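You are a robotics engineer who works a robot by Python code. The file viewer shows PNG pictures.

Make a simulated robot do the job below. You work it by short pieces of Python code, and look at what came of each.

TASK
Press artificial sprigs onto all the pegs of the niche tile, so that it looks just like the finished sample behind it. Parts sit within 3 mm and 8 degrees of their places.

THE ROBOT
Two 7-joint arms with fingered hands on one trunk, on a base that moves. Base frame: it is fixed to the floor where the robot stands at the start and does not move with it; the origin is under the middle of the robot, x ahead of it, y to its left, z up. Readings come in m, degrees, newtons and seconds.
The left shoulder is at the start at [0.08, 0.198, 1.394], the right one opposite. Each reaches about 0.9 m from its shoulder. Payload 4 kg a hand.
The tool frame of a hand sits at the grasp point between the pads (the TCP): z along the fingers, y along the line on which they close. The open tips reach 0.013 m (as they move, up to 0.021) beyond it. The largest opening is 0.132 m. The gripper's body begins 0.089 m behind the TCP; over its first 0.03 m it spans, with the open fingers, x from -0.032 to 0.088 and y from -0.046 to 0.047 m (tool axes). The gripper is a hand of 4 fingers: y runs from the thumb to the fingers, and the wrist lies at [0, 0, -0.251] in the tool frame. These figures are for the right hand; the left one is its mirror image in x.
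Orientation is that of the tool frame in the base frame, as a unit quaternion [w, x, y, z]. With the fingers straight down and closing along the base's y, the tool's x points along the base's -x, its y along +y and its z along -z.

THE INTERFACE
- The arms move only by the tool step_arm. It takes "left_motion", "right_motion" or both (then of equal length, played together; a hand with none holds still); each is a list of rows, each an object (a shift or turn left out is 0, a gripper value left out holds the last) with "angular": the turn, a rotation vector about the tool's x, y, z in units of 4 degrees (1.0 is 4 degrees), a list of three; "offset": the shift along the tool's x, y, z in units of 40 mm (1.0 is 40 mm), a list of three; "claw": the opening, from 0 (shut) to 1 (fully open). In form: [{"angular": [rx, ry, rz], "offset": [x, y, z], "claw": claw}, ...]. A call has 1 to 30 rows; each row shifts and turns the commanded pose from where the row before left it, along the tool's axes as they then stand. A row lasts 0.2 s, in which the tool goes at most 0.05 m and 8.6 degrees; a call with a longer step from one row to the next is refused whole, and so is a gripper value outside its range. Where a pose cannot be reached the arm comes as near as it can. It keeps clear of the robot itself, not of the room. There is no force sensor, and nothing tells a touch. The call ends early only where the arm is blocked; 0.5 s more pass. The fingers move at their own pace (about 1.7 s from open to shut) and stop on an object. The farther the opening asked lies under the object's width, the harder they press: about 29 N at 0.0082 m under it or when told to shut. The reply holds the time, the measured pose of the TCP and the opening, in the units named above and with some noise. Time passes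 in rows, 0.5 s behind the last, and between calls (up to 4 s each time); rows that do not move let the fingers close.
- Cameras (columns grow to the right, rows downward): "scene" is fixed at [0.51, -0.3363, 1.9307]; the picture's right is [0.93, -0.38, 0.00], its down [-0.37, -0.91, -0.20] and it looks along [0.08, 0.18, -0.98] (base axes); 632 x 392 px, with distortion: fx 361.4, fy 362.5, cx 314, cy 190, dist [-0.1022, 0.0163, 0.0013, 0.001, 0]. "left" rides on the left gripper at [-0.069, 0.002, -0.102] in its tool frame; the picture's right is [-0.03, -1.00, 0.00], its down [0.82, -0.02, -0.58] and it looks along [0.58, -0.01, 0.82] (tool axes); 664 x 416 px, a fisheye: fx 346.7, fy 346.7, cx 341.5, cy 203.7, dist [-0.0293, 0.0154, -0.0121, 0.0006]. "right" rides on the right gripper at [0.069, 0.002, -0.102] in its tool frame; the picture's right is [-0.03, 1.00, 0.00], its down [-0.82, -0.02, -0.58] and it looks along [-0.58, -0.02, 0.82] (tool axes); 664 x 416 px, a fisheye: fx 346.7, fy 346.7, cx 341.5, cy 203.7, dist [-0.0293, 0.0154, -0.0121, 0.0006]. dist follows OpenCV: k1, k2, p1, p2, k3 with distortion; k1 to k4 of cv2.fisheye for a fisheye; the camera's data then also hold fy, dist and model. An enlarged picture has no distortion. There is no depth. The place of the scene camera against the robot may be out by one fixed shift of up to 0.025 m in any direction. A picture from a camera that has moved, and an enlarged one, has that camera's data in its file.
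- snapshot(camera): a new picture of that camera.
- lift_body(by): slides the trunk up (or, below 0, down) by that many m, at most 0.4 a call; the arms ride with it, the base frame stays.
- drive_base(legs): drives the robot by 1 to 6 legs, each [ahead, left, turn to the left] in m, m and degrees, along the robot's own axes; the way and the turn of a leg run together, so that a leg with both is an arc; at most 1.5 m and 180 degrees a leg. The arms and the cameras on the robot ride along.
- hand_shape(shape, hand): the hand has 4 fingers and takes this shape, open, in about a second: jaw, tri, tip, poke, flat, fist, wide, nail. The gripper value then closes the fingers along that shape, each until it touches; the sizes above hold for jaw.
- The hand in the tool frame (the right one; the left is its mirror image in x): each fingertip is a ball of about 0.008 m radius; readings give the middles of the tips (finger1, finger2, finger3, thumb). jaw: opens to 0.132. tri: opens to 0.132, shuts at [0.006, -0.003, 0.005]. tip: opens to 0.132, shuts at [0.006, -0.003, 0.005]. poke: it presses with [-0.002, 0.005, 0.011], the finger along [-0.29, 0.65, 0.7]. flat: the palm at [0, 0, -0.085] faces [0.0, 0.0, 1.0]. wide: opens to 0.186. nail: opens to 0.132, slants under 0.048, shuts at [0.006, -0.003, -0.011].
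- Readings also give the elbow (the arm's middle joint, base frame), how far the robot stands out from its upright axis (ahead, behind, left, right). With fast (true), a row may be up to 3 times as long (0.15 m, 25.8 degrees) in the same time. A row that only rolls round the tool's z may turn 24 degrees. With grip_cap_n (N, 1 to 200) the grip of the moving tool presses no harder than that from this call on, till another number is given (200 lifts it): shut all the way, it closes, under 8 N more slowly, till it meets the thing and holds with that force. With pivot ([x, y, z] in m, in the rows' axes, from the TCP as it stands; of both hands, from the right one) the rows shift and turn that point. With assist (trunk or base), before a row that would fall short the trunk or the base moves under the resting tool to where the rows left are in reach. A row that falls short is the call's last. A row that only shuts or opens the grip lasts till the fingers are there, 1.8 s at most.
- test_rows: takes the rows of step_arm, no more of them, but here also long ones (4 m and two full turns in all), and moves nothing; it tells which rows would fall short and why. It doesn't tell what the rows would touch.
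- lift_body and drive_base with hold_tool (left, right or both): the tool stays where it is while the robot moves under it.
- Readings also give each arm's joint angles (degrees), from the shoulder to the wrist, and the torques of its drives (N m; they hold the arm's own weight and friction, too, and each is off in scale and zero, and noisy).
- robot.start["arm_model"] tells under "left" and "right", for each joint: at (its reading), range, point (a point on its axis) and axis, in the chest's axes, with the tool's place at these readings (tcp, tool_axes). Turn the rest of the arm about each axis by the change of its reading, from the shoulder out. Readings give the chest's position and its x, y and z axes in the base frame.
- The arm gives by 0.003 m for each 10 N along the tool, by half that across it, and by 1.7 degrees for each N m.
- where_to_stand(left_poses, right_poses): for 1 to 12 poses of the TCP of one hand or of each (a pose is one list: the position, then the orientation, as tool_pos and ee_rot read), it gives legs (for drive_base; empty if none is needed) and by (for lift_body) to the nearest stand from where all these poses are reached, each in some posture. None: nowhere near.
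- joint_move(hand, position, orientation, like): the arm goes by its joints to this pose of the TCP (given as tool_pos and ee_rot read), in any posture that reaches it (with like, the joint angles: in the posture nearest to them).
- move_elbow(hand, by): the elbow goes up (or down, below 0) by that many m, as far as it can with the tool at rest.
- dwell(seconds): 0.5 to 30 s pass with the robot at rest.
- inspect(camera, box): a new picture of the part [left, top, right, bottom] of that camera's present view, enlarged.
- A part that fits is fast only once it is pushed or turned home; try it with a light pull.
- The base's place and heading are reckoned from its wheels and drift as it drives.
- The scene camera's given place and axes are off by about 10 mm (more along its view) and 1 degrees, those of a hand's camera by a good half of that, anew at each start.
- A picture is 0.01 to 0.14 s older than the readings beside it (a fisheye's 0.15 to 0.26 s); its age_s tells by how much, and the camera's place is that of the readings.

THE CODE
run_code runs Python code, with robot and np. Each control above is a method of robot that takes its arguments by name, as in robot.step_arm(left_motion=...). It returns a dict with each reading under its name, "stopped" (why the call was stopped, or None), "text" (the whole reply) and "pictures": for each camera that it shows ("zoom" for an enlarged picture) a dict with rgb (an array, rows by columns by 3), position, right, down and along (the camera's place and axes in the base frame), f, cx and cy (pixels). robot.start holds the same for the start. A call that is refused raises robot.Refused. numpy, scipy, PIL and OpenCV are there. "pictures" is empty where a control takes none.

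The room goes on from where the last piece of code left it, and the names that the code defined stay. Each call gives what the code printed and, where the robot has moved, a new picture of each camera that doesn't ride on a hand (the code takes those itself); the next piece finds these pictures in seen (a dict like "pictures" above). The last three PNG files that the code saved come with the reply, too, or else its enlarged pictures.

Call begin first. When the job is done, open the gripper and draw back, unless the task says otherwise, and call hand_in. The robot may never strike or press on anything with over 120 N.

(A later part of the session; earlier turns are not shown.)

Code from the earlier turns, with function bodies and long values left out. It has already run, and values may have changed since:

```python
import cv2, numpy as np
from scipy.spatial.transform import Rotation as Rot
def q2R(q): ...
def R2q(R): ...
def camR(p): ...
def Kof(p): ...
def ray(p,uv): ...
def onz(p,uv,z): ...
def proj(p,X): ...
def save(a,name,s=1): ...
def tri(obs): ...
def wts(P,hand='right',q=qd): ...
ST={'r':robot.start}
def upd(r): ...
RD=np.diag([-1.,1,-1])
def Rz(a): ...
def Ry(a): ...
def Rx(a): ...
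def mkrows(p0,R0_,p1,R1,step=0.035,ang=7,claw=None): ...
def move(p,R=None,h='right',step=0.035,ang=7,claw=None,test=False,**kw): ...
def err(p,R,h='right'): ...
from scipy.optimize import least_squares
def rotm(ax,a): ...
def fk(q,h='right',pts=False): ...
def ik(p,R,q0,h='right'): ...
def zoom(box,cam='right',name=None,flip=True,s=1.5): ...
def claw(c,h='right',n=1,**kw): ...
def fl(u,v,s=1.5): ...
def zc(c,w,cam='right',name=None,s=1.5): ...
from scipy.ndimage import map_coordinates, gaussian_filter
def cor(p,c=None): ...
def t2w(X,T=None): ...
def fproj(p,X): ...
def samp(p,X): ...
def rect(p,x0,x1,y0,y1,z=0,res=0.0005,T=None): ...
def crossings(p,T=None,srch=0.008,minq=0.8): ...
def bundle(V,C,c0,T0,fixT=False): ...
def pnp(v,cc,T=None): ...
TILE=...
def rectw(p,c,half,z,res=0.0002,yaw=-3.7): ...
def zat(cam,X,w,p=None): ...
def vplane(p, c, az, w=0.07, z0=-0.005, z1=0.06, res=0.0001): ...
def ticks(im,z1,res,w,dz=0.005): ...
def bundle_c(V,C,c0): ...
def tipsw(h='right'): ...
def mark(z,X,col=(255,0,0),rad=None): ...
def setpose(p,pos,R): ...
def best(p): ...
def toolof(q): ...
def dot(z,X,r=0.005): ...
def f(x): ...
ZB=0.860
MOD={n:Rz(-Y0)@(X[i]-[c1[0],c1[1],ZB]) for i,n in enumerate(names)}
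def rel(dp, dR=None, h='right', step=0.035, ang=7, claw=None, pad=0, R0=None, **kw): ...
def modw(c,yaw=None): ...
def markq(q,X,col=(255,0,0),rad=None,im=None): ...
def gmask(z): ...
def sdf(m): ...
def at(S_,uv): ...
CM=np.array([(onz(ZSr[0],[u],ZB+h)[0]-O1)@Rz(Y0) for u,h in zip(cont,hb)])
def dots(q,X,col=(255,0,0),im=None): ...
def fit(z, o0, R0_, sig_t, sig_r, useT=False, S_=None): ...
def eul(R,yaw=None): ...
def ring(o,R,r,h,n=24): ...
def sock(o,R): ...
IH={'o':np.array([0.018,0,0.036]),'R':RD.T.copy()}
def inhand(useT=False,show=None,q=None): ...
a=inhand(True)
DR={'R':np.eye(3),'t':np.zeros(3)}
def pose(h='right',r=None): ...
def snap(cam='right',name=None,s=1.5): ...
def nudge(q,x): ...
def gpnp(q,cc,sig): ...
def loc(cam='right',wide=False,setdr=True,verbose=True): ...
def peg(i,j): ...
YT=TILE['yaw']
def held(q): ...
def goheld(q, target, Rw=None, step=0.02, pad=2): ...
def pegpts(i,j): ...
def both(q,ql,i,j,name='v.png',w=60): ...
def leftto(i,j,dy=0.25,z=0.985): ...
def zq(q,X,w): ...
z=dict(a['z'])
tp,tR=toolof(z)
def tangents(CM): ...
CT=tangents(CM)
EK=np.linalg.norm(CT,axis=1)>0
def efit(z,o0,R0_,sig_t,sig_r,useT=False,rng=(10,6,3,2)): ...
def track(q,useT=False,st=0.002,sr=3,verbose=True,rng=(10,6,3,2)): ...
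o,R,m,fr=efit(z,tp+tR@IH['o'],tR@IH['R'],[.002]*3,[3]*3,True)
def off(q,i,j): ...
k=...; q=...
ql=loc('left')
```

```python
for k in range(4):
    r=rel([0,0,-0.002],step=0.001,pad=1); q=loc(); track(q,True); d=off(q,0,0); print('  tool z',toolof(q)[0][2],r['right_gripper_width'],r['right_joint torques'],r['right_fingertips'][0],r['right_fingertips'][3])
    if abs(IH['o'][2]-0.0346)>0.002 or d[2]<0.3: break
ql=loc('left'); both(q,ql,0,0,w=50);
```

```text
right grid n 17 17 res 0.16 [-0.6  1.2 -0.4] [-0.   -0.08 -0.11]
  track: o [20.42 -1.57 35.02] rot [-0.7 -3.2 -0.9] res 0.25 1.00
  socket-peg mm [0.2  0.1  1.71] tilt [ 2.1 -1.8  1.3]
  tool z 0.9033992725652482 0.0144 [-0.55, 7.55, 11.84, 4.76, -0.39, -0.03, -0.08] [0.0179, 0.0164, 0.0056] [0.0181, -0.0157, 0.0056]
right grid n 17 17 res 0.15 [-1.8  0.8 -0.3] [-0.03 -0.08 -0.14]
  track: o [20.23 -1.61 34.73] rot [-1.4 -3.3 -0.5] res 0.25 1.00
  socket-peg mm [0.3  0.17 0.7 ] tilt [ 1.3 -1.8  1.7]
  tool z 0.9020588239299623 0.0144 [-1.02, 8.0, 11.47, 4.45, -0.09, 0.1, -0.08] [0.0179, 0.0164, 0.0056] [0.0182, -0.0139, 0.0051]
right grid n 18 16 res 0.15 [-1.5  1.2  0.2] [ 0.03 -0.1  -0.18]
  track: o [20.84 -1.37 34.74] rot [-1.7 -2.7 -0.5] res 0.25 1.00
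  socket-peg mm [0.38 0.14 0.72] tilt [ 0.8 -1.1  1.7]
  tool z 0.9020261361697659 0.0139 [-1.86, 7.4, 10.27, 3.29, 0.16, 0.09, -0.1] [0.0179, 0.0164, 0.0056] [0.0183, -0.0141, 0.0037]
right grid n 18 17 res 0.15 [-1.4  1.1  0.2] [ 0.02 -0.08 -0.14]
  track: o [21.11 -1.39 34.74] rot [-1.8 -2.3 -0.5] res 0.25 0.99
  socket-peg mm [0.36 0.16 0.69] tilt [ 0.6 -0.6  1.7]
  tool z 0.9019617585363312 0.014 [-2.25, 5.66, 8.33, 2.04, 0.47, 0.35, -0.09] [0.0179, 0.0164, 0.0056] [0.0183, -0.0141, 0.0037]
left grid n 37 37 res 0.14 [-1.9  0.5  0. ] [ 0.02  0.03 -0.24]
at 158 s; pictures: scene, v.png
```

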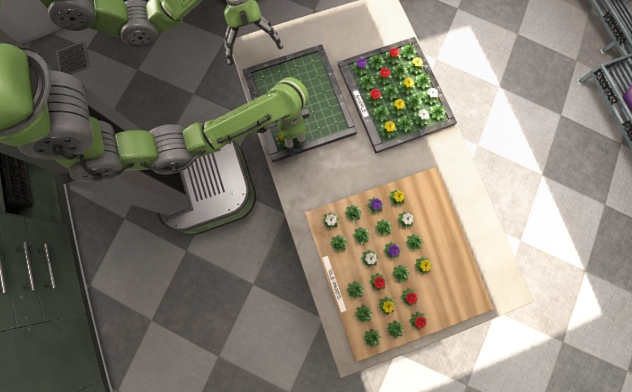

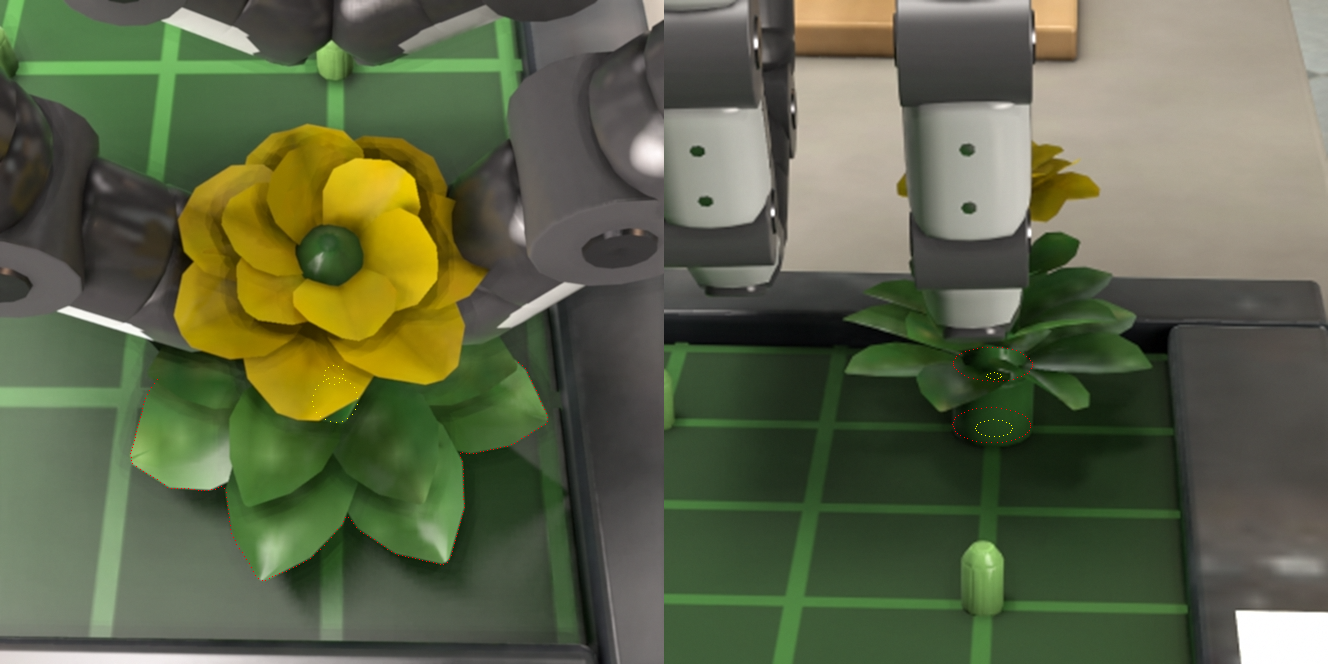

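```python
def jac_force(r=None,h='right'):
    r=r or ST['r']; qj=np.array(r[h+'_joint angles']); p,_=fk(qj,h); J=np.array([(fk(qj+np.eye(7)[i]*0.1,h)[0]-p)/np.radians(0.1) for i in range(7)])
    return J
J=jac_force(); print(J[:,2])
for k,dz in enumerate((0.003,0.0015,0.0015,0.001)):
    r=rel([0,0,dz],step=0.001,pad=1); q=loc(verbose=False); track(q,True); d=off(q,0,0); print('  tool z',toolof(q)[0][2],r['right_gripper_width'],r['right_joint torques'])
    if d[2]>1.5: break
```

```text
[0.0004 0.3861 0.4177 0.2955 0.0098 0.0106 0.    ]
  track: o [21.18 -1.42 34.75] rot [-1.9 -2.2 -0.6] res 0.25 1.00
  socket-peg mm [0.38 0.17 0.65] tilt [ 0.5 -0.5  1.7]
  tool z 0.9019067635846235 0.0139 [-0.71, 7.31, 11.32, 4.1, -0.02, -0.06, -0.13]
  track: o [21.19 -1.31 34.78] rot [-1.9 -2.1 -0.5] res 0.25 1.00
  socket-peg mm [0.35 0.16 0.68] tilt [ 0.5 -0.5  1.7]
  tool z 0.9019878993838201 0.0138 [-0.27, 7.45, 11.91, 4.65, -0.24, 0.07, -0.16]
  track: o [21.1 -1.2 34.9] rot [-2.  -2.1 -0.4] res 0.24 1.00
  socket-peg mm [0.34 0.08 0.76] tilt [ 0.5 -0.5  1.7]
  tool z 0.9022047772964736 0.0134 [-0.26, 8.12, 12.35, 5.27, -0.29, -0.27, -0.09]
  track: o [21.   -1.32 35.04] rot [-2.  -2.1 -0.4] res 0.25 1.00
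  socket-peg mm [0.32 0.09 0.74] tilt [ 0.5 -0.6  1.7]
  tool z 0.9023740846477536 0.0134 [-1.16, 8.23, 13.13, 5.58, 0.0, 0.25, -0.07]
at 161 s; pictures: scene, 338_zoom.png, 341_zoom.png, 344_zoom.png
```

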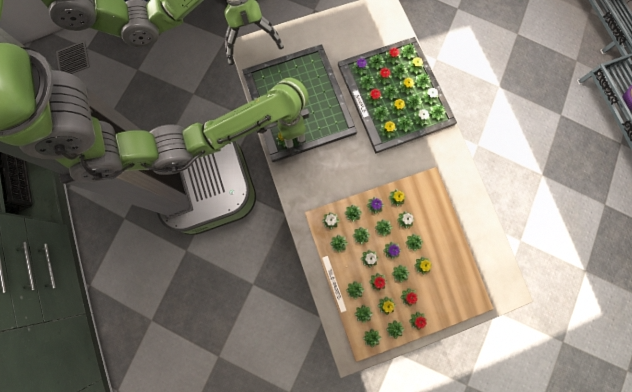

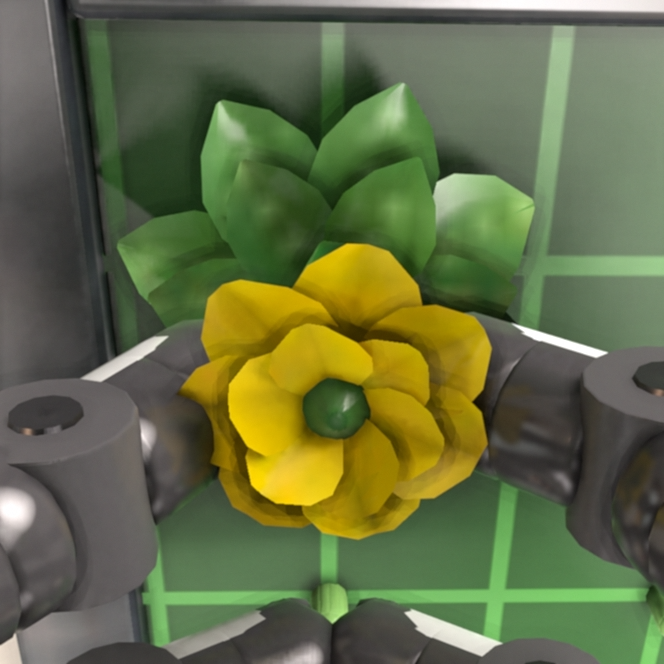

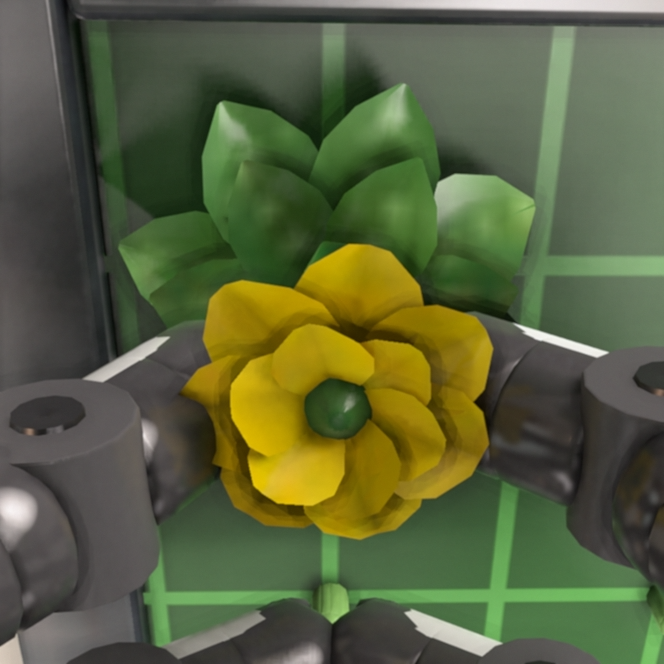

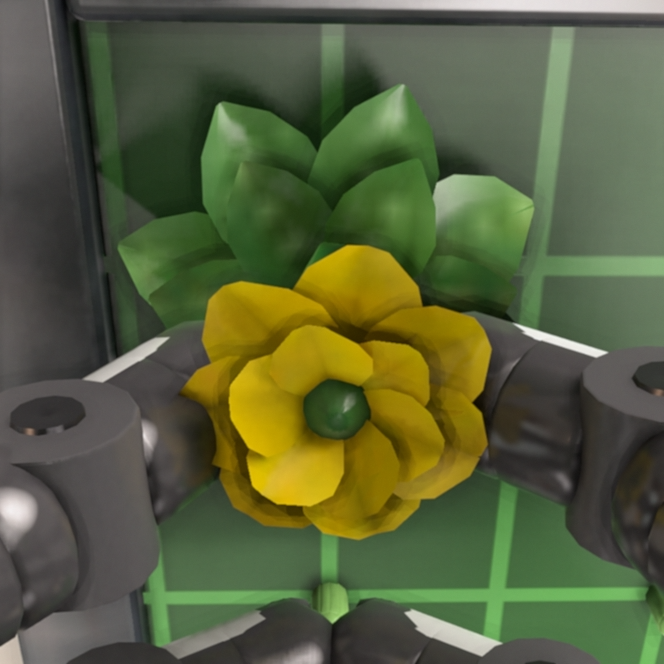

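```python
r=rel([0,0,0.0015],step=0.001,pad=1); q=loc(verbose=False); track(q,True); d=off(q,0,0); print('  tool z',toolof(q)[0][2],r['right_gripper_width'],r['right_joint torques'])
if d[2]<1.3:
    r=rel([0,0,-0.0045],step=0.001,pad=1); q=loc(verbose=False); track(q,True); d=off(q,0,0); print('  tool z',toolof(q)[0][2],r['right_gripper_width'],r['right_joint torques'])
    r=claw(0.034/0.132); print(r['right_gripper_width'],r['right_fingertips'])
    q=loc(verbose=False); track(q,True); off(q,0,0)
    r=rel([0,0,0.05],step=0.01,pad=1)
    q=loc(); z=zq(q,peg(0,0)+[0,0,0.022],150); o,R,m,fr=efit(z,peg(0,0),Rz(YT),[.002]*3,[4]*3,True); print((o-peg(0,0))*1000,eul(R,YT),m,fr)
    ql=loc('left'); zl=zq(ql,peg(0,0)+[0,0,0.02],50)
    save(np.hstack([dots(z,o+CM@R.T)[::-1,::-1],dots(zl,sock(peg(0,0),np.eye(3)))[::-1,::-1]]),'v.png')
```

```text
track: o [21.02 -1.39 35.12] rot [-2.  -2.  -0.5] res 0.25 1.00
  socket-peg mm [0.33 0.11 0.7 ] tilt [ 0.5 -0.6  1.7]
  tool z 0.9024381641206215 0.0129 [0.05, 9.21, 14.01, 6.27, -0.3, 0.07, -0.11]
  track: o [21.14 -1.23 35.05] rot [-2.  -1.9 -0.5] res 0.25 1.00
  socket-peg mm [ 0.39 -0.05  0.93] tilt [ 0.5 -0.5  1.8]
  tool z 0.9025961533921486 0.0129 [-1.45, 6.95, 10.73, 3.52, 0.2, 0.59, -0.14]
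0.0347 [[0.0181, 0.0256, 0.0052], [-0.018, 0.0246, 0.0048], [-0.0183, -0.0236, 0.0049], [0.0188, -0.0261, 0.0042]]
  track: o [20.06 -1.81 33.21] rot [-2.6 -1.4 -0.5] res 0.25 0.99
  socket-peg mm [0.31 0.13 0.76] tilt [0.1 0.1 1.8]
right grid n 19 18 res 0.18 [-1.2  0.9 -1.6] [-0.07 -0.1   0.06]
[0.3794 0.0152 0.8436] [0.0447 0.106  1.6707] 0.26917436205828993 1.0
left grid n 39 39 res 0.18 [-0.7  0.5 -0.1] [ 0.01  0.06 -0.23]
at 166 s; pictures: scene, v.png
```

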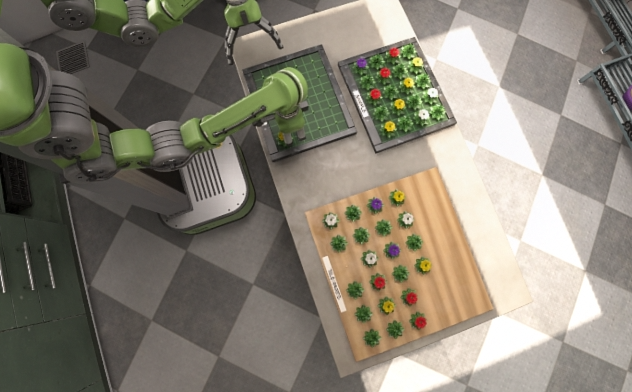

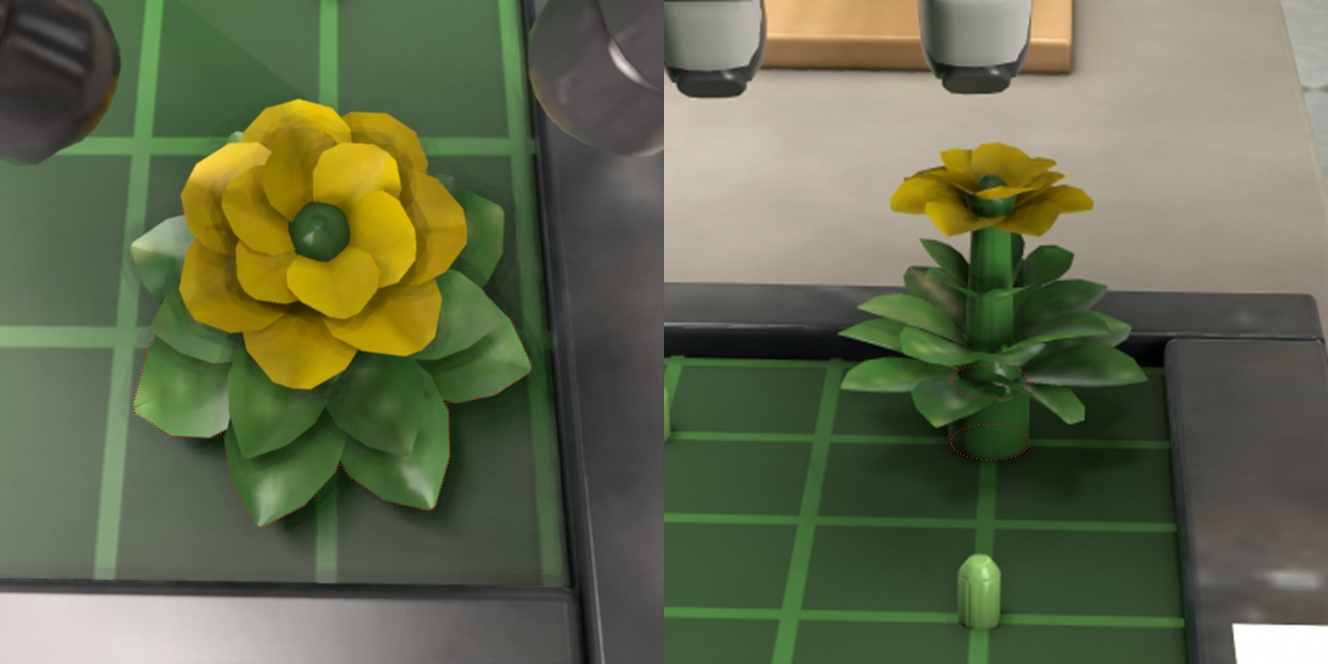

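```python
RV=Rz(YT)@RD; RLo=Rz(YT)@Rx(-25)@Rz(90)@RD
BIAS=np.array([0.00035,0.0001,0.00075])
BOARD=dict(o=np.array([0.588,-0.389,ZB])+Rz(YT)@[0,0.136,0])
def part(a_,b_): return BOARD['o']+Rz(YT)@[a_*0.068,-b_*0.068,0]
def w2t(p): return Rz(-YT)@(np.array(p)-TILE['o'])
def basepose():
    x,y,h=ST['r']['robot x, y, heading']; p=DR['R']@[x,y,0]+DR['t']; return p,h+np.degrees(np.arctan2(DR['R'][1,0],DR['R'][0,0]))
def travelpose():
    # both hands high, at their usual places in front of the robot
    p,R=pose()
    if p[2]<0.975: rel([0,0,0.985-p[2]],step=0.02)
def stand(yt,xt=-0.446):
    assert pose()[0][2]>0.97 and pose('left')[0][2]>0.97
    p,h=basepose(); tg=t2w([xt,yt+0.196,0])[0]; d=Rz(-h)@(tg-p); dh=YT-h
    # the leg is an arc: aim its way by half of the turn
    d=Rz(-dh/2)@d
    r=upd(robot.drive_base(legs=[[float(d[0]),float(d[1]),float(dh)]])); p,h=basepose(); print('base',w2t(p)[:2].round(3),round(h-YT,1),'chest',r['chest position'][2])
def coarse(q,c,rad=0.026):
    im=q['rgb'].astype(np.float32); g=np.clip(((im[...,1]-im[...,0])/(im[...,1]+im[...,0]+8)-0.015)*15,-1,1)
    M=CM[::2]@Rz(YT).T; u=M*[1,1,0]; u/=np.linalg.norm(u,axis=1,keepdims=True); b=(-9,None)
    for dx in np.arange(-rad,rad,0.001):
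        for dy in np.arange(-rad,rad,0.001):
            o=c+[dx,dy,0]; sc=at(g,fproj(q,o+M-0.002*u)).mean()-at(g,fproj(q,o+M+0.002*u)).mean()
            if sc>b[0]: b=(sc,o)
    return b
def headcol(z,o,R):
    c=samp(z,ring(o,R,0.0075,0.0455,24)); c=np.median(c,0); r_,g_,b_=c
    if min(c)>0.72*max(c) and max(c)>90: n='W'
    elif b_>g_*1.3 and b_>r_: n='P'
    elif r_>g_*1.8: n='R'
    elif r_>g_*0.98: n='Y'
    else: n='G'
    return n,c
GO=np.array([0.0177,-0.0006,0.005]); HP=0.034
def approach(a_,b_,col,tilt=0,xt=-0.446):
    Rg=Rz(YT)@Ry(-tilt)@RD
    travelpose(); c=part(a_,b_); stand(w2t(c)[1],xt)
    claw(0.037/0.132,grip_cap_n=15)
    move(c+Rz(YT)@[-0.04,0,0.085]-Rg@GO,Rg,step=0.03); upd(robot.dwell(seconds=0.5))
    q=best(snap('right')); sc,o=coarse(q,c); z=zq(q,o+[0,0,0.022],150)
    o,R,m,fr=efit(z,o,Rz(YT),[.003,.003,.0008],[1,1,3]); n,rgb=headcol(z,o,R)
    print('found',n,rgb.round(),'score %.2f'%sc,'shift',((o-c)*1000).round(1),'rot',eul(R,YT).round(1),'res %.2f %.2f'%(m,fr))
    im0=dots(z,o+CM@R.T)[::-1,::-1]
    if n!=col or fr<0.7: save(im0,'v.png'); raise RuntimeError('sprig not as expected')
    BOARD['o'][:2]+=(o-c)[:2]
    Rg=Rz(eul(R,YT)[2])@Rg; tp,tR=toolof(q)
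    rel(o+[0,0,0.066]-Rg@GO-tp,dR=Rg@tR.T,step=0.02,ang=4,R0=tR)
    rel([0,0,HP-0.066],step=0.008,pad=2)
    IH['R']=Rg.T@R; IH['o']=GO-IH['R']@[0,0,HP]
    for it in range(4):
        q=best(snap('right')); z,fr=track(q,False,0.003,1.0,verbose=False,rng=(24,6,3,2)); tp,tR=toolof(q); o,R=held(q)
        d=o+R@[0,0,HP]-(tp+tR@GO); print('  pinch off',(Rz(-YT)@d*1000).round(2),'fit %.2f'%fr)
        if fr<0.6: save(dots(z,o+CM@R.T)[::-1,::-1],'v.png'); raise RuntimeError('lost the sprig')
        if np.abs(d[:2]).max()<0.0006 and abs(d[2])<0.0015 or it==3: break
        rel(d*(1 if it==0 else 0.7),step=0.005,pad=1,R0=tR)
    return [im0,dots(z,o+CM@R.T)[::-1,::-1]]
def grasp():
    claw(0.024/0.132,grip_cap_n=6); r=claw(0.0,grip_cap_n=6); w1=r['right_gripper_width']
    q=best(snap('right')); track(q,False,0.002,3)
    r=claw(0,grip_cap_n=15,n=2); print('  width',w1,r['right_gripper_width'],r['right_fingertips'][0],r['right_fingertips'][3])
    q=best(snap('right')); track(q,False,0.002,3)
    r=rel([0,0,0.012],step=0.004,pad=1)
    q=best(snap('right')); z,fr=track(q,False,0.003,5,rng=(16,6,3,2)); o,R=held(q)
    print('  height over board',round((o[2]-ZB)*1000,1),r['right_gripper_width'])
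    im=dots(z,o+CM@R.T)[::-1,::-1]
    if fr<0.6 or o[2]-ZB<0.007: save(im,'v.png'); raise RuntimeError('grasp doubtful')
    return im
ims=approach(0,1,'G'); save(np.hstack(ims),'v.png')
```

```text
base [-0.441 -0.151] -0.1 chest 1.3894
found G [ 69. 101.  49.] score 2.00 shift [ 2.3 -1.2  0.5] rot [-0.   0.3  0.4] res 0.24 1.00
  pinch off [-0.19 -0.13  0.4 ] fit 1.00
at 175 s; pictures: scene, v.png
```

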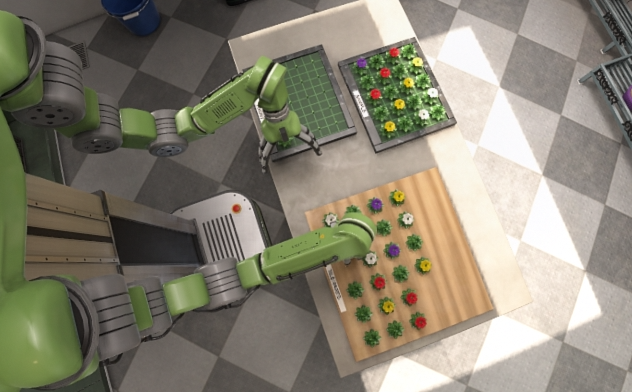

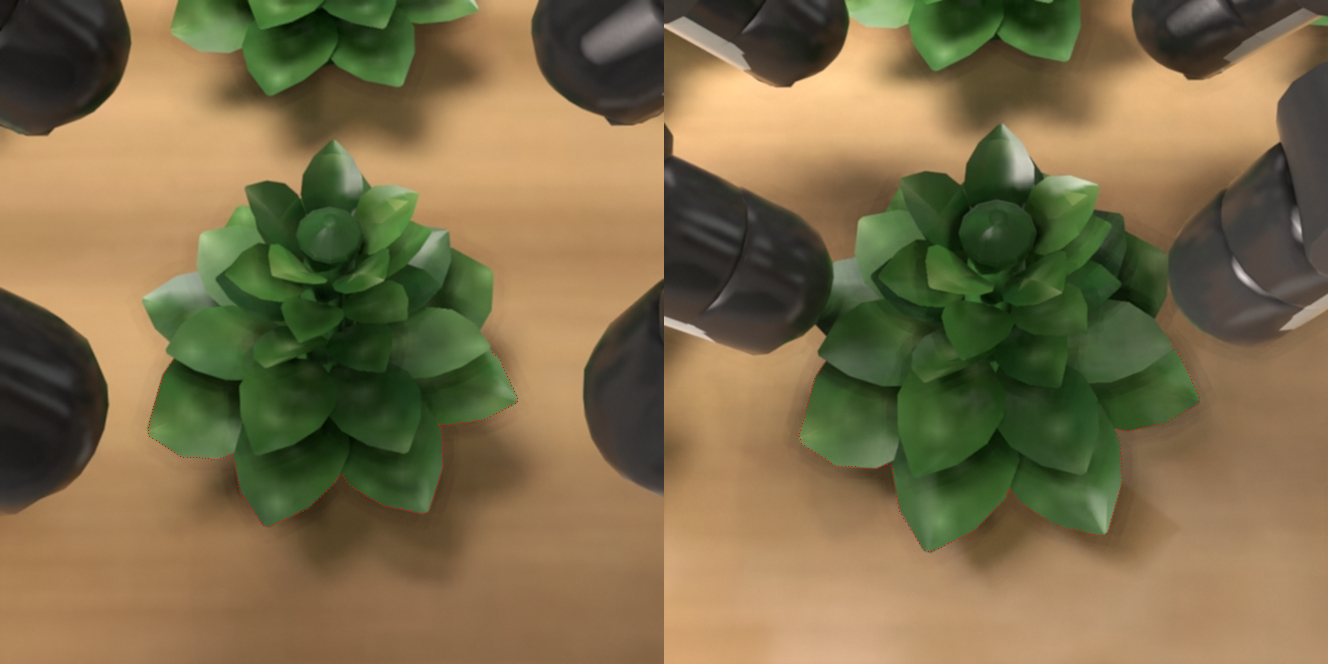

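```python
im1=grasp()
def tgt(i,j,h): return peg(i,j)+Rz(YT)@BIAS+[0,0,h]
def off(q,i,j,verbose=True):
    o,R=held(q); d=Rz(-YT)@(o-tgt(i,j,0))*1000
    if verbose: print('  socket-peg mm',d.round(2),'tilt',eul(R,YT).round(1))
    return d
def carry(i,j):
    p,R=pose(); rel([0,0,0.05],step=0.012); p,R=pose(); rel([0,0,1.0-p[2]],dR=RV@R.T,step=0.02,ang=4)
    stand(j*0.055)
    leftto(i,j)
    q=best(snap('right')); z,fr=track(q,False,0.003,5,rng=(16,6,3,2))
    if fr<0.6: save(dots(z,held(q)[0]+CM@held(q)[1].T)[::-1,::-1],'v.png'); raise RuntimeError('sprig lost on the way')
    goheld(q,tgt(i,j,0.085),Rz(YT),step=0.025)
    q=loc(wide=True)
    if q['n']<3: raise RuntimeError('no grid')
    return q
def align(i,j,q):
    track(q,verbose=False); off(q,i,j)
    goheld(q,tgt(i,j,0.06),Rz(YT),step=0.012,pad=0); rel([0,0,-0.038],step=0.01,pad=2)
    q=loc(); track(q); off(q,i,j)
    goheld(q,tgt(i,j,0.013),Rz(YT),step=0.005)
    for it in range(4):
        q=loc(verbose=False); z,fr=track(q,verbose=False); d=off(q,i,j)
        if fr<0.6 or q['n']<3: both(q,loc('left'),i,j,w=50); raise RuntimeError('poor view %s %s'%(fr,q['n']))
        if np.hypot(*d[:2])<0.75 or it==3: break
        rel(-Rz(YT)@np.r_[d[:2],0]*0.0007,pad=1)
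    return q
q=carry(1,0); q=align(1,0,q); im2=both(q,loc('left'),1,0,None,w=50); save(im2,'v.png'); save(im1,'v1.png')
```

```text
track: o [18.01 -0.6  39.01] rot [1.2 1.1 0.1] res 0.25 0.99
  width 0.0137 0.012 [0.0183, 0.0163, 0.0034] [0.0188, -0.0163, 0.0047]
  track: o [18.55 -0.62 38.  ] rot [1.  2.2 0.1] res 0.25 1.00
  track: o [18.17 -0.67 38.22] rot [ 0.8  2.6 -0.2] res 0.25 0.99
  height over board 12.7 0.0115
base [-0.448  0.199] -0.5 chest 1.3857
  track: o [18.07 -0.61 38.11] rot [1.1 2.7 0.3] res 0.25 0.97
right grid n 26 26 res 0.13 [-3.2  4.2  0.7] [ 0.03 -0.04  0.54]
  socket-peg mm [-2.26  4.56 85.11] tilt [-0.1 -0.1  0.4]
right grid n 23 23 res 0.14 [1.4 0.9 0.2] [-0.02  0.04  0.03]
  track: o [18.07 -0.68 37.73] rot [1.  2.6 0.1] res 0.25 0.97
  socket-peg mm [ 1.6   0.85 20.83] tilt [-0.2 -0.1 -0.1]
  socket-peg mm [-0.19  0.06 13.08] tilt [ 0.3  0.4 -0.1]
left grid n 38 38 res 0.14 [1.8 0.3 0.4] [ 0.01 -0.02 -0.  ]
at 189 s; pictures: scene, v.png, v1.png
```

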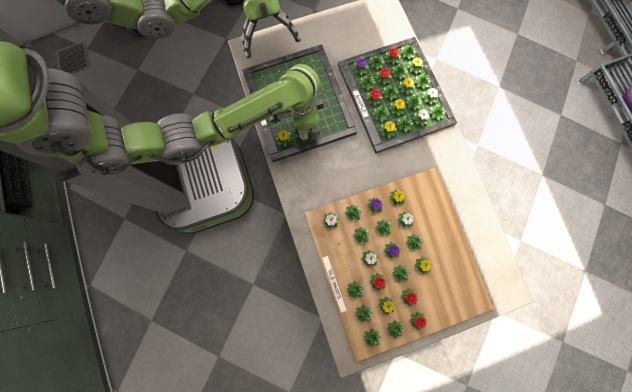

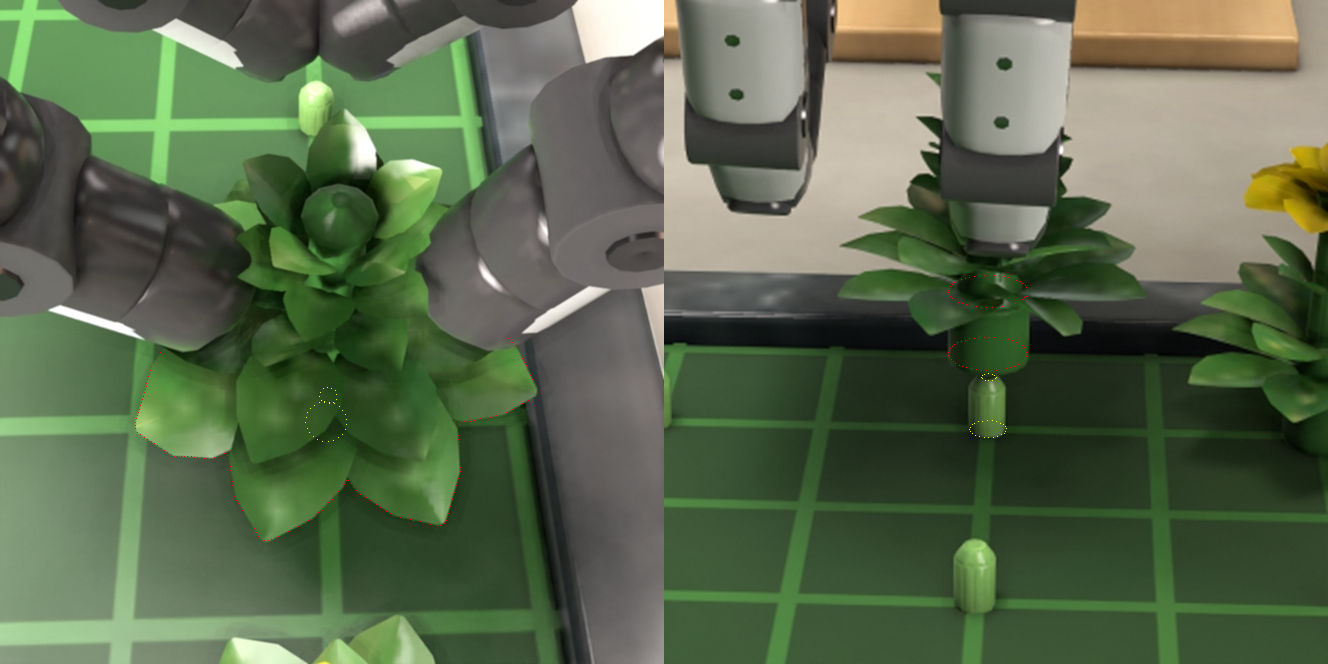

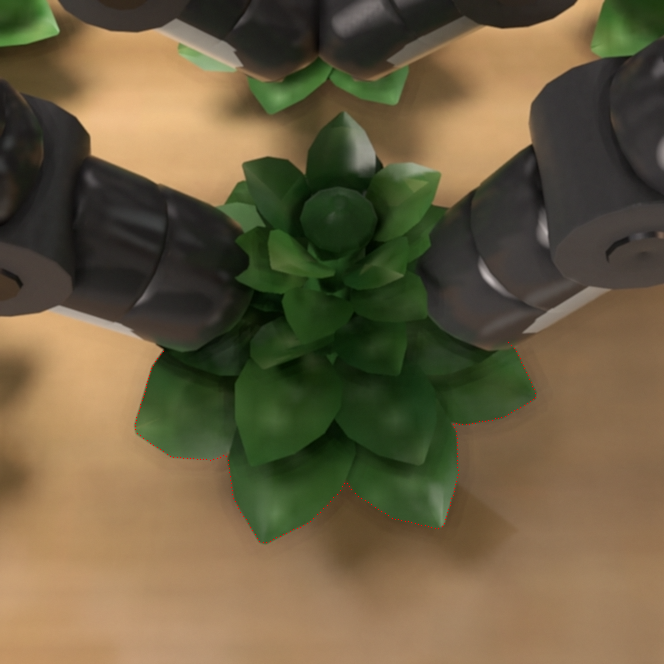

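```python
DONE={(0,0):'Y'}
def fz(r,t0):
    J=jac_force(r)[1:4,2]; return float(np.dot(t0-np.array(r['right_joint torques'])[1:4],J)/np.dot(J,J))
def look(i,j,t0,zc):
    q=loc(verbose=False); z,fr=track(q,verbose=False); d=off(q,i,j,False); o,R=held(q)
    print('  cmd %.1f'%zc,'sock',d.round(2),'tilt',eul(R,YT).round(1),'hand',(IH['o']*1000).round(1),'F %.0f'%fz(ST['r'],t0),'fit %.2f n %d'%(fr,q['n']))
    return q,d,eul(R,YT),fr
def press(i,j,q):
    zc=off(q,i,j,False)[2]; t0=np.array(ST['r']['right_joint torques'])[1:4]
    def to(zt,step=0.0015):
        nonlocal zc
        rel([0,0,(zt-zc)/1000],step=step,pad=1); zc=zt; return look(i,j,t0,zc)
    for zt in (7.5,4.0):
        q,d,e,fr=to(zt)
        if d[2]>zt+2.5 or np.abs(e[:2]).max()>6 or np.hypot(*d[:2])>1.6 or fr<0.5:
            both(q,loc('left'),i,j,w=50); raise RuntimeError('socket not entering')
    q,d,e,fr=to(-1.5)
    q,d,e,fr=to(-5.0)
    if d[2]>0.7:
        q,d,e,fr=to(-7.0)
        if d[2]>0.7: both(q,loc('left'),i,j,w=50); raise RuntimeError('not home')
    q,d2,e,fr=to(3.2,0.002)
    if d2[2]>max(d[2],0)+0.8: both(q,loc('left'),i,j,w=50); raise RuntimeError('came off in the pull')
    rel([0,0,-0.0028],step=0.0015,pad=1)
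    r=claw(0.029/0.132); print('  open',r['right_gripper_width'],[t[1] for t in r['right_fingertips']])
    rel([0,0,0.02],step=0.007); rel(Rz(YT)@[-0.015,0,0.03],step=0.015,pad=2)
    q=loc(verbose=False); z=zq(q,peg(i,j)+[0,0,0.022],150); o,R,m,fr=efit(z,tgt(i,j,0),Rz(YT),[.002]*3,[4]*3)
    print('placed',(i,j),(Rz(-YT)@(o-tgt(i,j,0))*1000).round(2),eul(R,YT).round(1),'fit %.2f n %d'%(fr,q['n']))
    ql=loc('left',verbose=False); zl=zq(ql,peg(i,j)+[0,0,0.02],50)
    DONE[(i,j)]=headcol(z,o,R)[0]
    return np.hstack([dots(z,o+CM@R.T)[::-1,::-1],dots(zl,sock(peg(i,j),np.eye(3)))[::-1,::-1]])
save(press(1,0,q),'v.png')
```

```text
cmd 7.5 sock [-0.58 -0.36  8.66] tilt [ 0.4  0.2 -0.1] hand [18.1 -0.7 37.7] F 0 fit 0.99 n 20
  cmd 4.0 sock [-0.06 -0.06  4.3 ] tilt [ 0.5  0.3 -0.1] hand [18.1 -0.7 37.6] F -0 fit 1.00 n 20
  cmd -1.5 sock [-0.57 -0.25  0.21] tilt [ 0.9 -0.1 -0.1] hand [17.7 -0.4 37.2] F 2 fit 0.99 n 20
  cmd -5.0 sock [-0.31 -0.26  0.21] tilt [-0.   1.1  0.9] hand [17.8 -0.6 35.9] F 6 fit 0.99 n 19
  cmd 3.2 sock [-0.28 -0.2   0.23] tilt [0.  1.  0.9] hand [17.9 -0.4 37.9] F -7 fit 1.00 n 20
  open 0.0276 [0.0244, 0.022, -0.0222, -0.0218]
placed (1, 0) [-0.26 -0.19  0.01] [0.  0.9 0.8] fit 1.00 n 24
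at 200 s; pictures: scene, v.png
```

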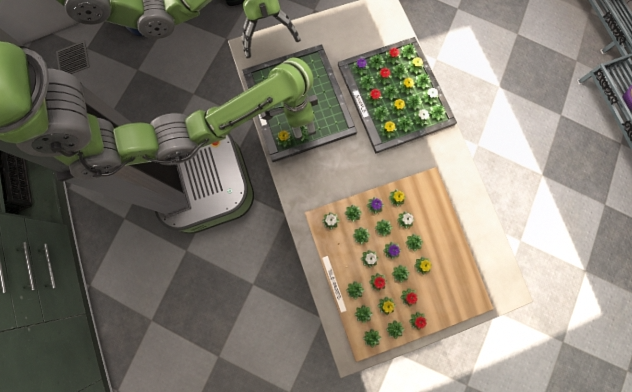

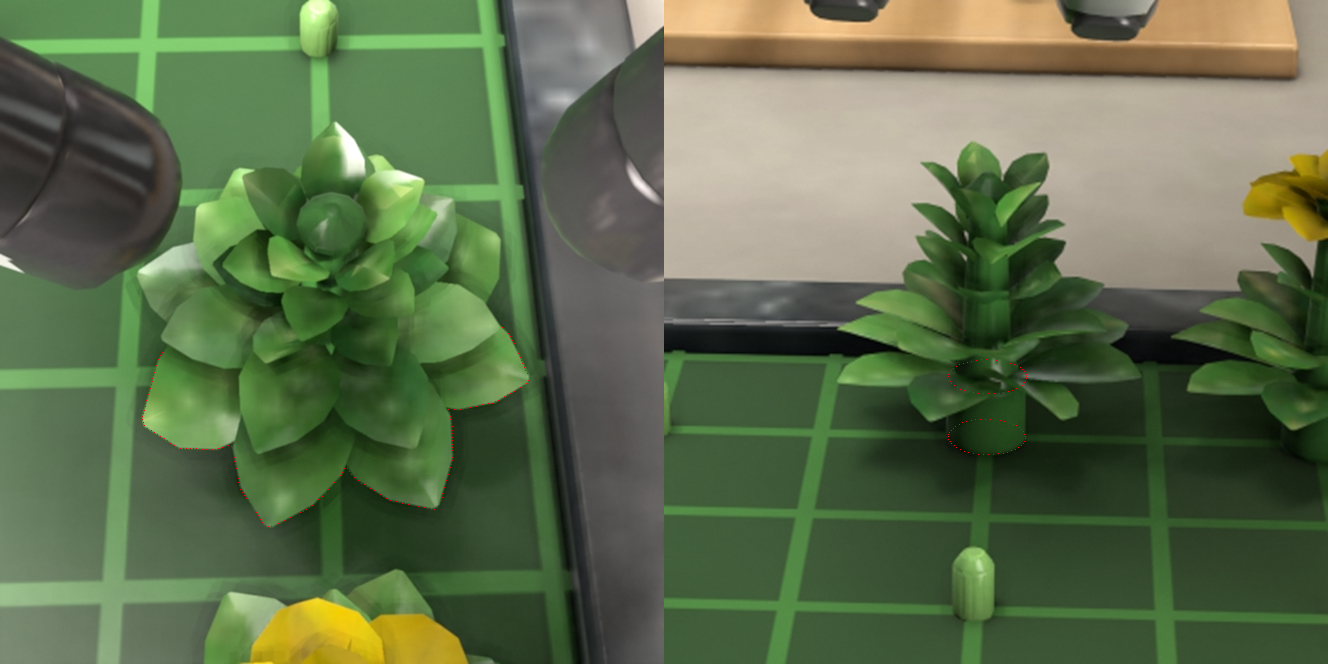

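```python
WANT=['YGRGP','GYGRG','WGYGR','GWGYG']   # rows near to far, columns right to left
LEFTP={(a_,b_):c for a_,row in enumerate(['WGYGGG','GGWRYG','PGPGRR','YWGY']) for b_,c in enumerate(row)}
del LEFTP[(0,2)],LEFTP[(0,1)]
def half(im): return cv2.resize(np.ascontiguousarray(im),None,fx=0.6,fy=0.6,interpolation=cv2.INTER_AREA)
def cycle(i,j,a_,b_,name='v.png',**kw):
    assert LEFTP[(a_,b_)]==WANT[i][j] and (i,j) not in DONE
    print('=== peg',(i,j),WANT[i][j],'from',(a_,b_))
    ims=approach(a_,b_,WANT[i][j],**kw); g=grasp(); del LEFTP[(a_,b_)]
    q=carry(i,j); q=align(i,j,q); im2=both(q,loc('left',verbose=False),i,j,None,w=50)
    im3=press(i,j,q)
    save(half(np.vstack([np.hstack([ims[1],im2]),np.hstack([g,im3])])),name)
cycle(2,0,0,0)
```

```text
=== peg (2, 0) W from (0, 0)
base [-0.444 -0.09 ] 0.0 chest 1.3793
found W [175. 164. 153.] score 2.00 shift [-5.6  1.1  0.2] rot [0.1 0.4 0.3] res 0.24 1.00
  pinch off [-0.99  0.31 -0.28] fit 1.00
  pinch off [-0.52  0.12 -0.25] fit 1.00
  track: o [17.87 -0.7  37.34] rot [ 1.2  1.4 -0.4] res 0.89 0.45
  width 0.015 0.0119 [0.0185, 0.0161, 0.0048] [0.0194, -0.0154, 0.0048]
  track: o [17.81 -1.93 37.75] rot [-0.2  1.8 -0.9] res 0.78 0.54
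  track: o [17.05 -0.44 36.89] rot [ 1.2 -0.5  0.8] res 0.97 0.39
  height over board 11.8 0.0105
Traceback (most recent call last):
  File "code44", line 13, in <module>
    cycle(2,0,0,0)
    ~~~~~^^^^^^^^^
  File "code44", line 9, in cycle
    ims=approach(a_,b_,WANT[i][j],**kw); g=grasp(); del LEFTP[(a_,b_)]
                                           ~~~~~^^
  File "code41", line 67, in grasp
    if fr<0.6 or o[2]-ZB<0.007: save(im,'v.png'); raise RuntimeError('grasp doubtful')
                                                  ^^^^^^^^^^^^^^^^^^^^^^^^^^^^^^^^^^^^
RuntimeError: grasp doubtful
at 212 s; pictures: scene, v.png
```

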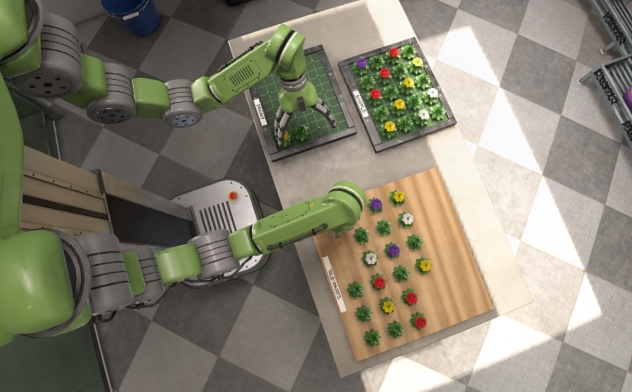

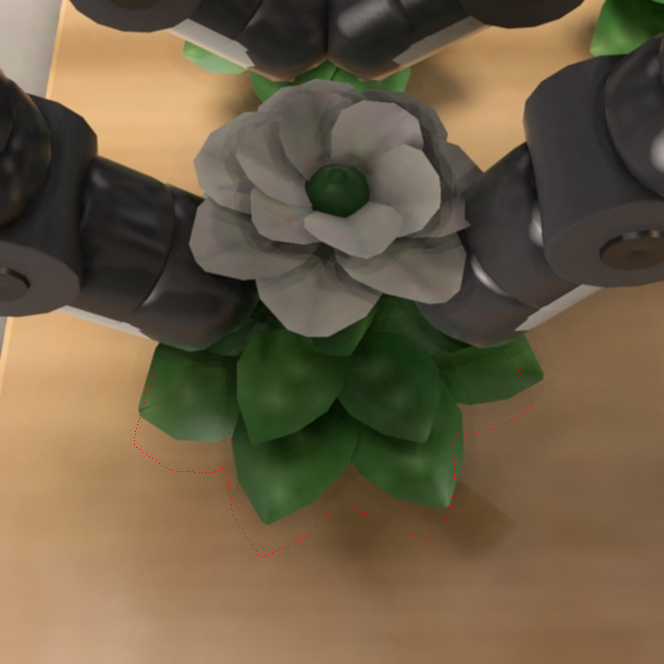

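```python
q=best(snap('right')); z,fr=track(q,True,0.005,6,rng=(45,8,4,2)); o,R=held(q); print(o[2]-ZB,ST['r']['right_fingertips'])
ql=best(snap('left')); zl=zq(ql,o+[0,0,0.015],70)
save(np.hstack([dots(z,o+CM@R.T)[::-1,::-1],dots(zl,sock(o,R))[::-1,::-1]]),'v.png')
```

```text
track: o [16.8  -1.68 36.34] rot [-0.8  3.2 -0.5] res 0.25 0.98
0.014679051930421627 [[0.0185, 0.0161, 0.0048], [-0.0182, 0.0059, 0.0033], [-0.0183, -0.0051, 0.0054], [0.0195, -0.0148, 0.0054]]
at 212 s; pictures: v.png
```

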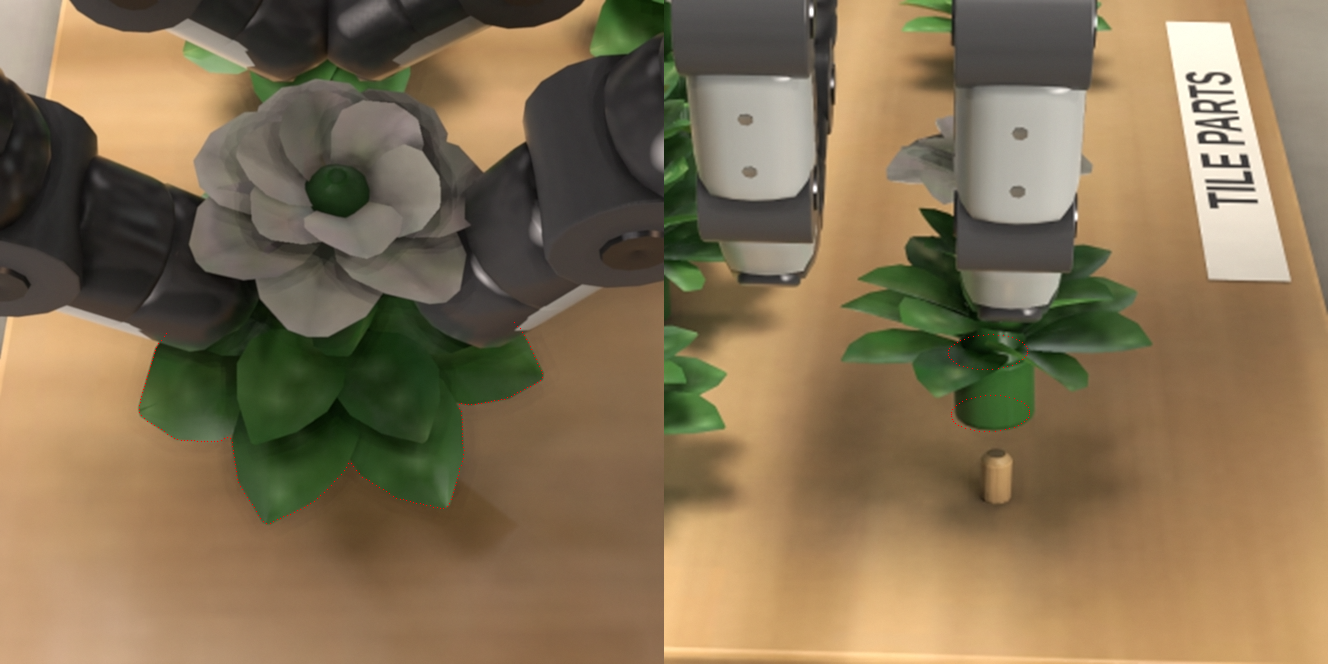

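```python
_track=track
def track(q,useT=False,st=0.002,sr=3,verbose=True,rng=(12,6,3,2)):
    keep=dict(IH); z,fr=_track(q,useT,st,sr,False,rng)
    if fr<0.8:
        IH.update(keep); z,fr=_track(q,useT,max(st,0.005),max(sr,6),False,(45,8,4,2))
    if verbose: print('  track: o',(IH['o']*1000).round(2),'rot',np.degrees(Rot.from_matrix(RD@IH['R']).as_rotvec()).round(1),'fit %.2f'%fr)
    return z,fr
del LEFTP[(0,0)]
def finish(i,j,name='v.png'):
    q=carry(i,j); q=align(i,j,q); im2=both(q,loc('left',verbose=False),i,j,None,w=50)
    im3=press(i,j,q); save(half(np.vstack([im2,im3])),name)
finish(2,0)
```

```text
base [-0.448  0.196] -0.5 chest 1.3801
  track: o [16.77 -1.52 36.19] rot [-0.8  3.6 -0.2] fit 0.96
right grid n 22 22 res 0.14 [2.2 5.6 0.3] [-0.07  0.04  0.51]
  socket-peg mm [ 1.87  3.92 84.3 ] tilt [0.1 0.5 0.6]
right grid n 19 19 res 0.15 [ 0.2 -1.3  0.8] [-0.08  0.01  0.  ]
  track: o [16.81 -1.64 35.79] rot [-1.3  3.7 -0.3] fit 0.97
  socket-peg mm [ 0.68  1.51 22.95] tilt [-0.7 -0.2 -0. ]
  socket-peg mm [ 0.2   0.38 12.2 ] tilt [-0.2 -0.1  0. ]
  cmd 7.5 sock [ 0.66 -0.35  8.48] tilt [-0.4 -0.4  0. ] hand [16.8 -1.7 35.8] F 0 fit 0.97 n 17
  cmd 4.0 sock [ 0.08 -0.45  4.56] tilt [-0.2 -0.2 -0.1] hand [16.9 -1.6 35.8] F -0 fit 0.97 n 17
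  cmd -1.5 sock [-0.23 -0.21  0.15] tilt [-0.2  1.1 -0.1] hand [17.5 -1.7 35.7] F 4 fit 0.97 n 16
  cmd -5.0 sock [-0.23 -0.22  0.02] tilt [-0.3  1.  -0.1] hand [17.4 -1.7 35.7] F 7 fit 0.97 n 16
  cmd 3.2 sock [-0.34 -0.23  0.01] tilt [-0.3  1.2 -0.1] hand [17.5 -1.7 35.8] F -5 fit 0.97 n 16
  open 0.0311 [0.0225, 0.0229, -0.0217, -0.0234]
placed (2, 0) [-0.16 -0.12 -0.02] [-0.1  0.9 -0.1] fit 1.00 n 23
at 232 s; pictures: scene, v.png
```

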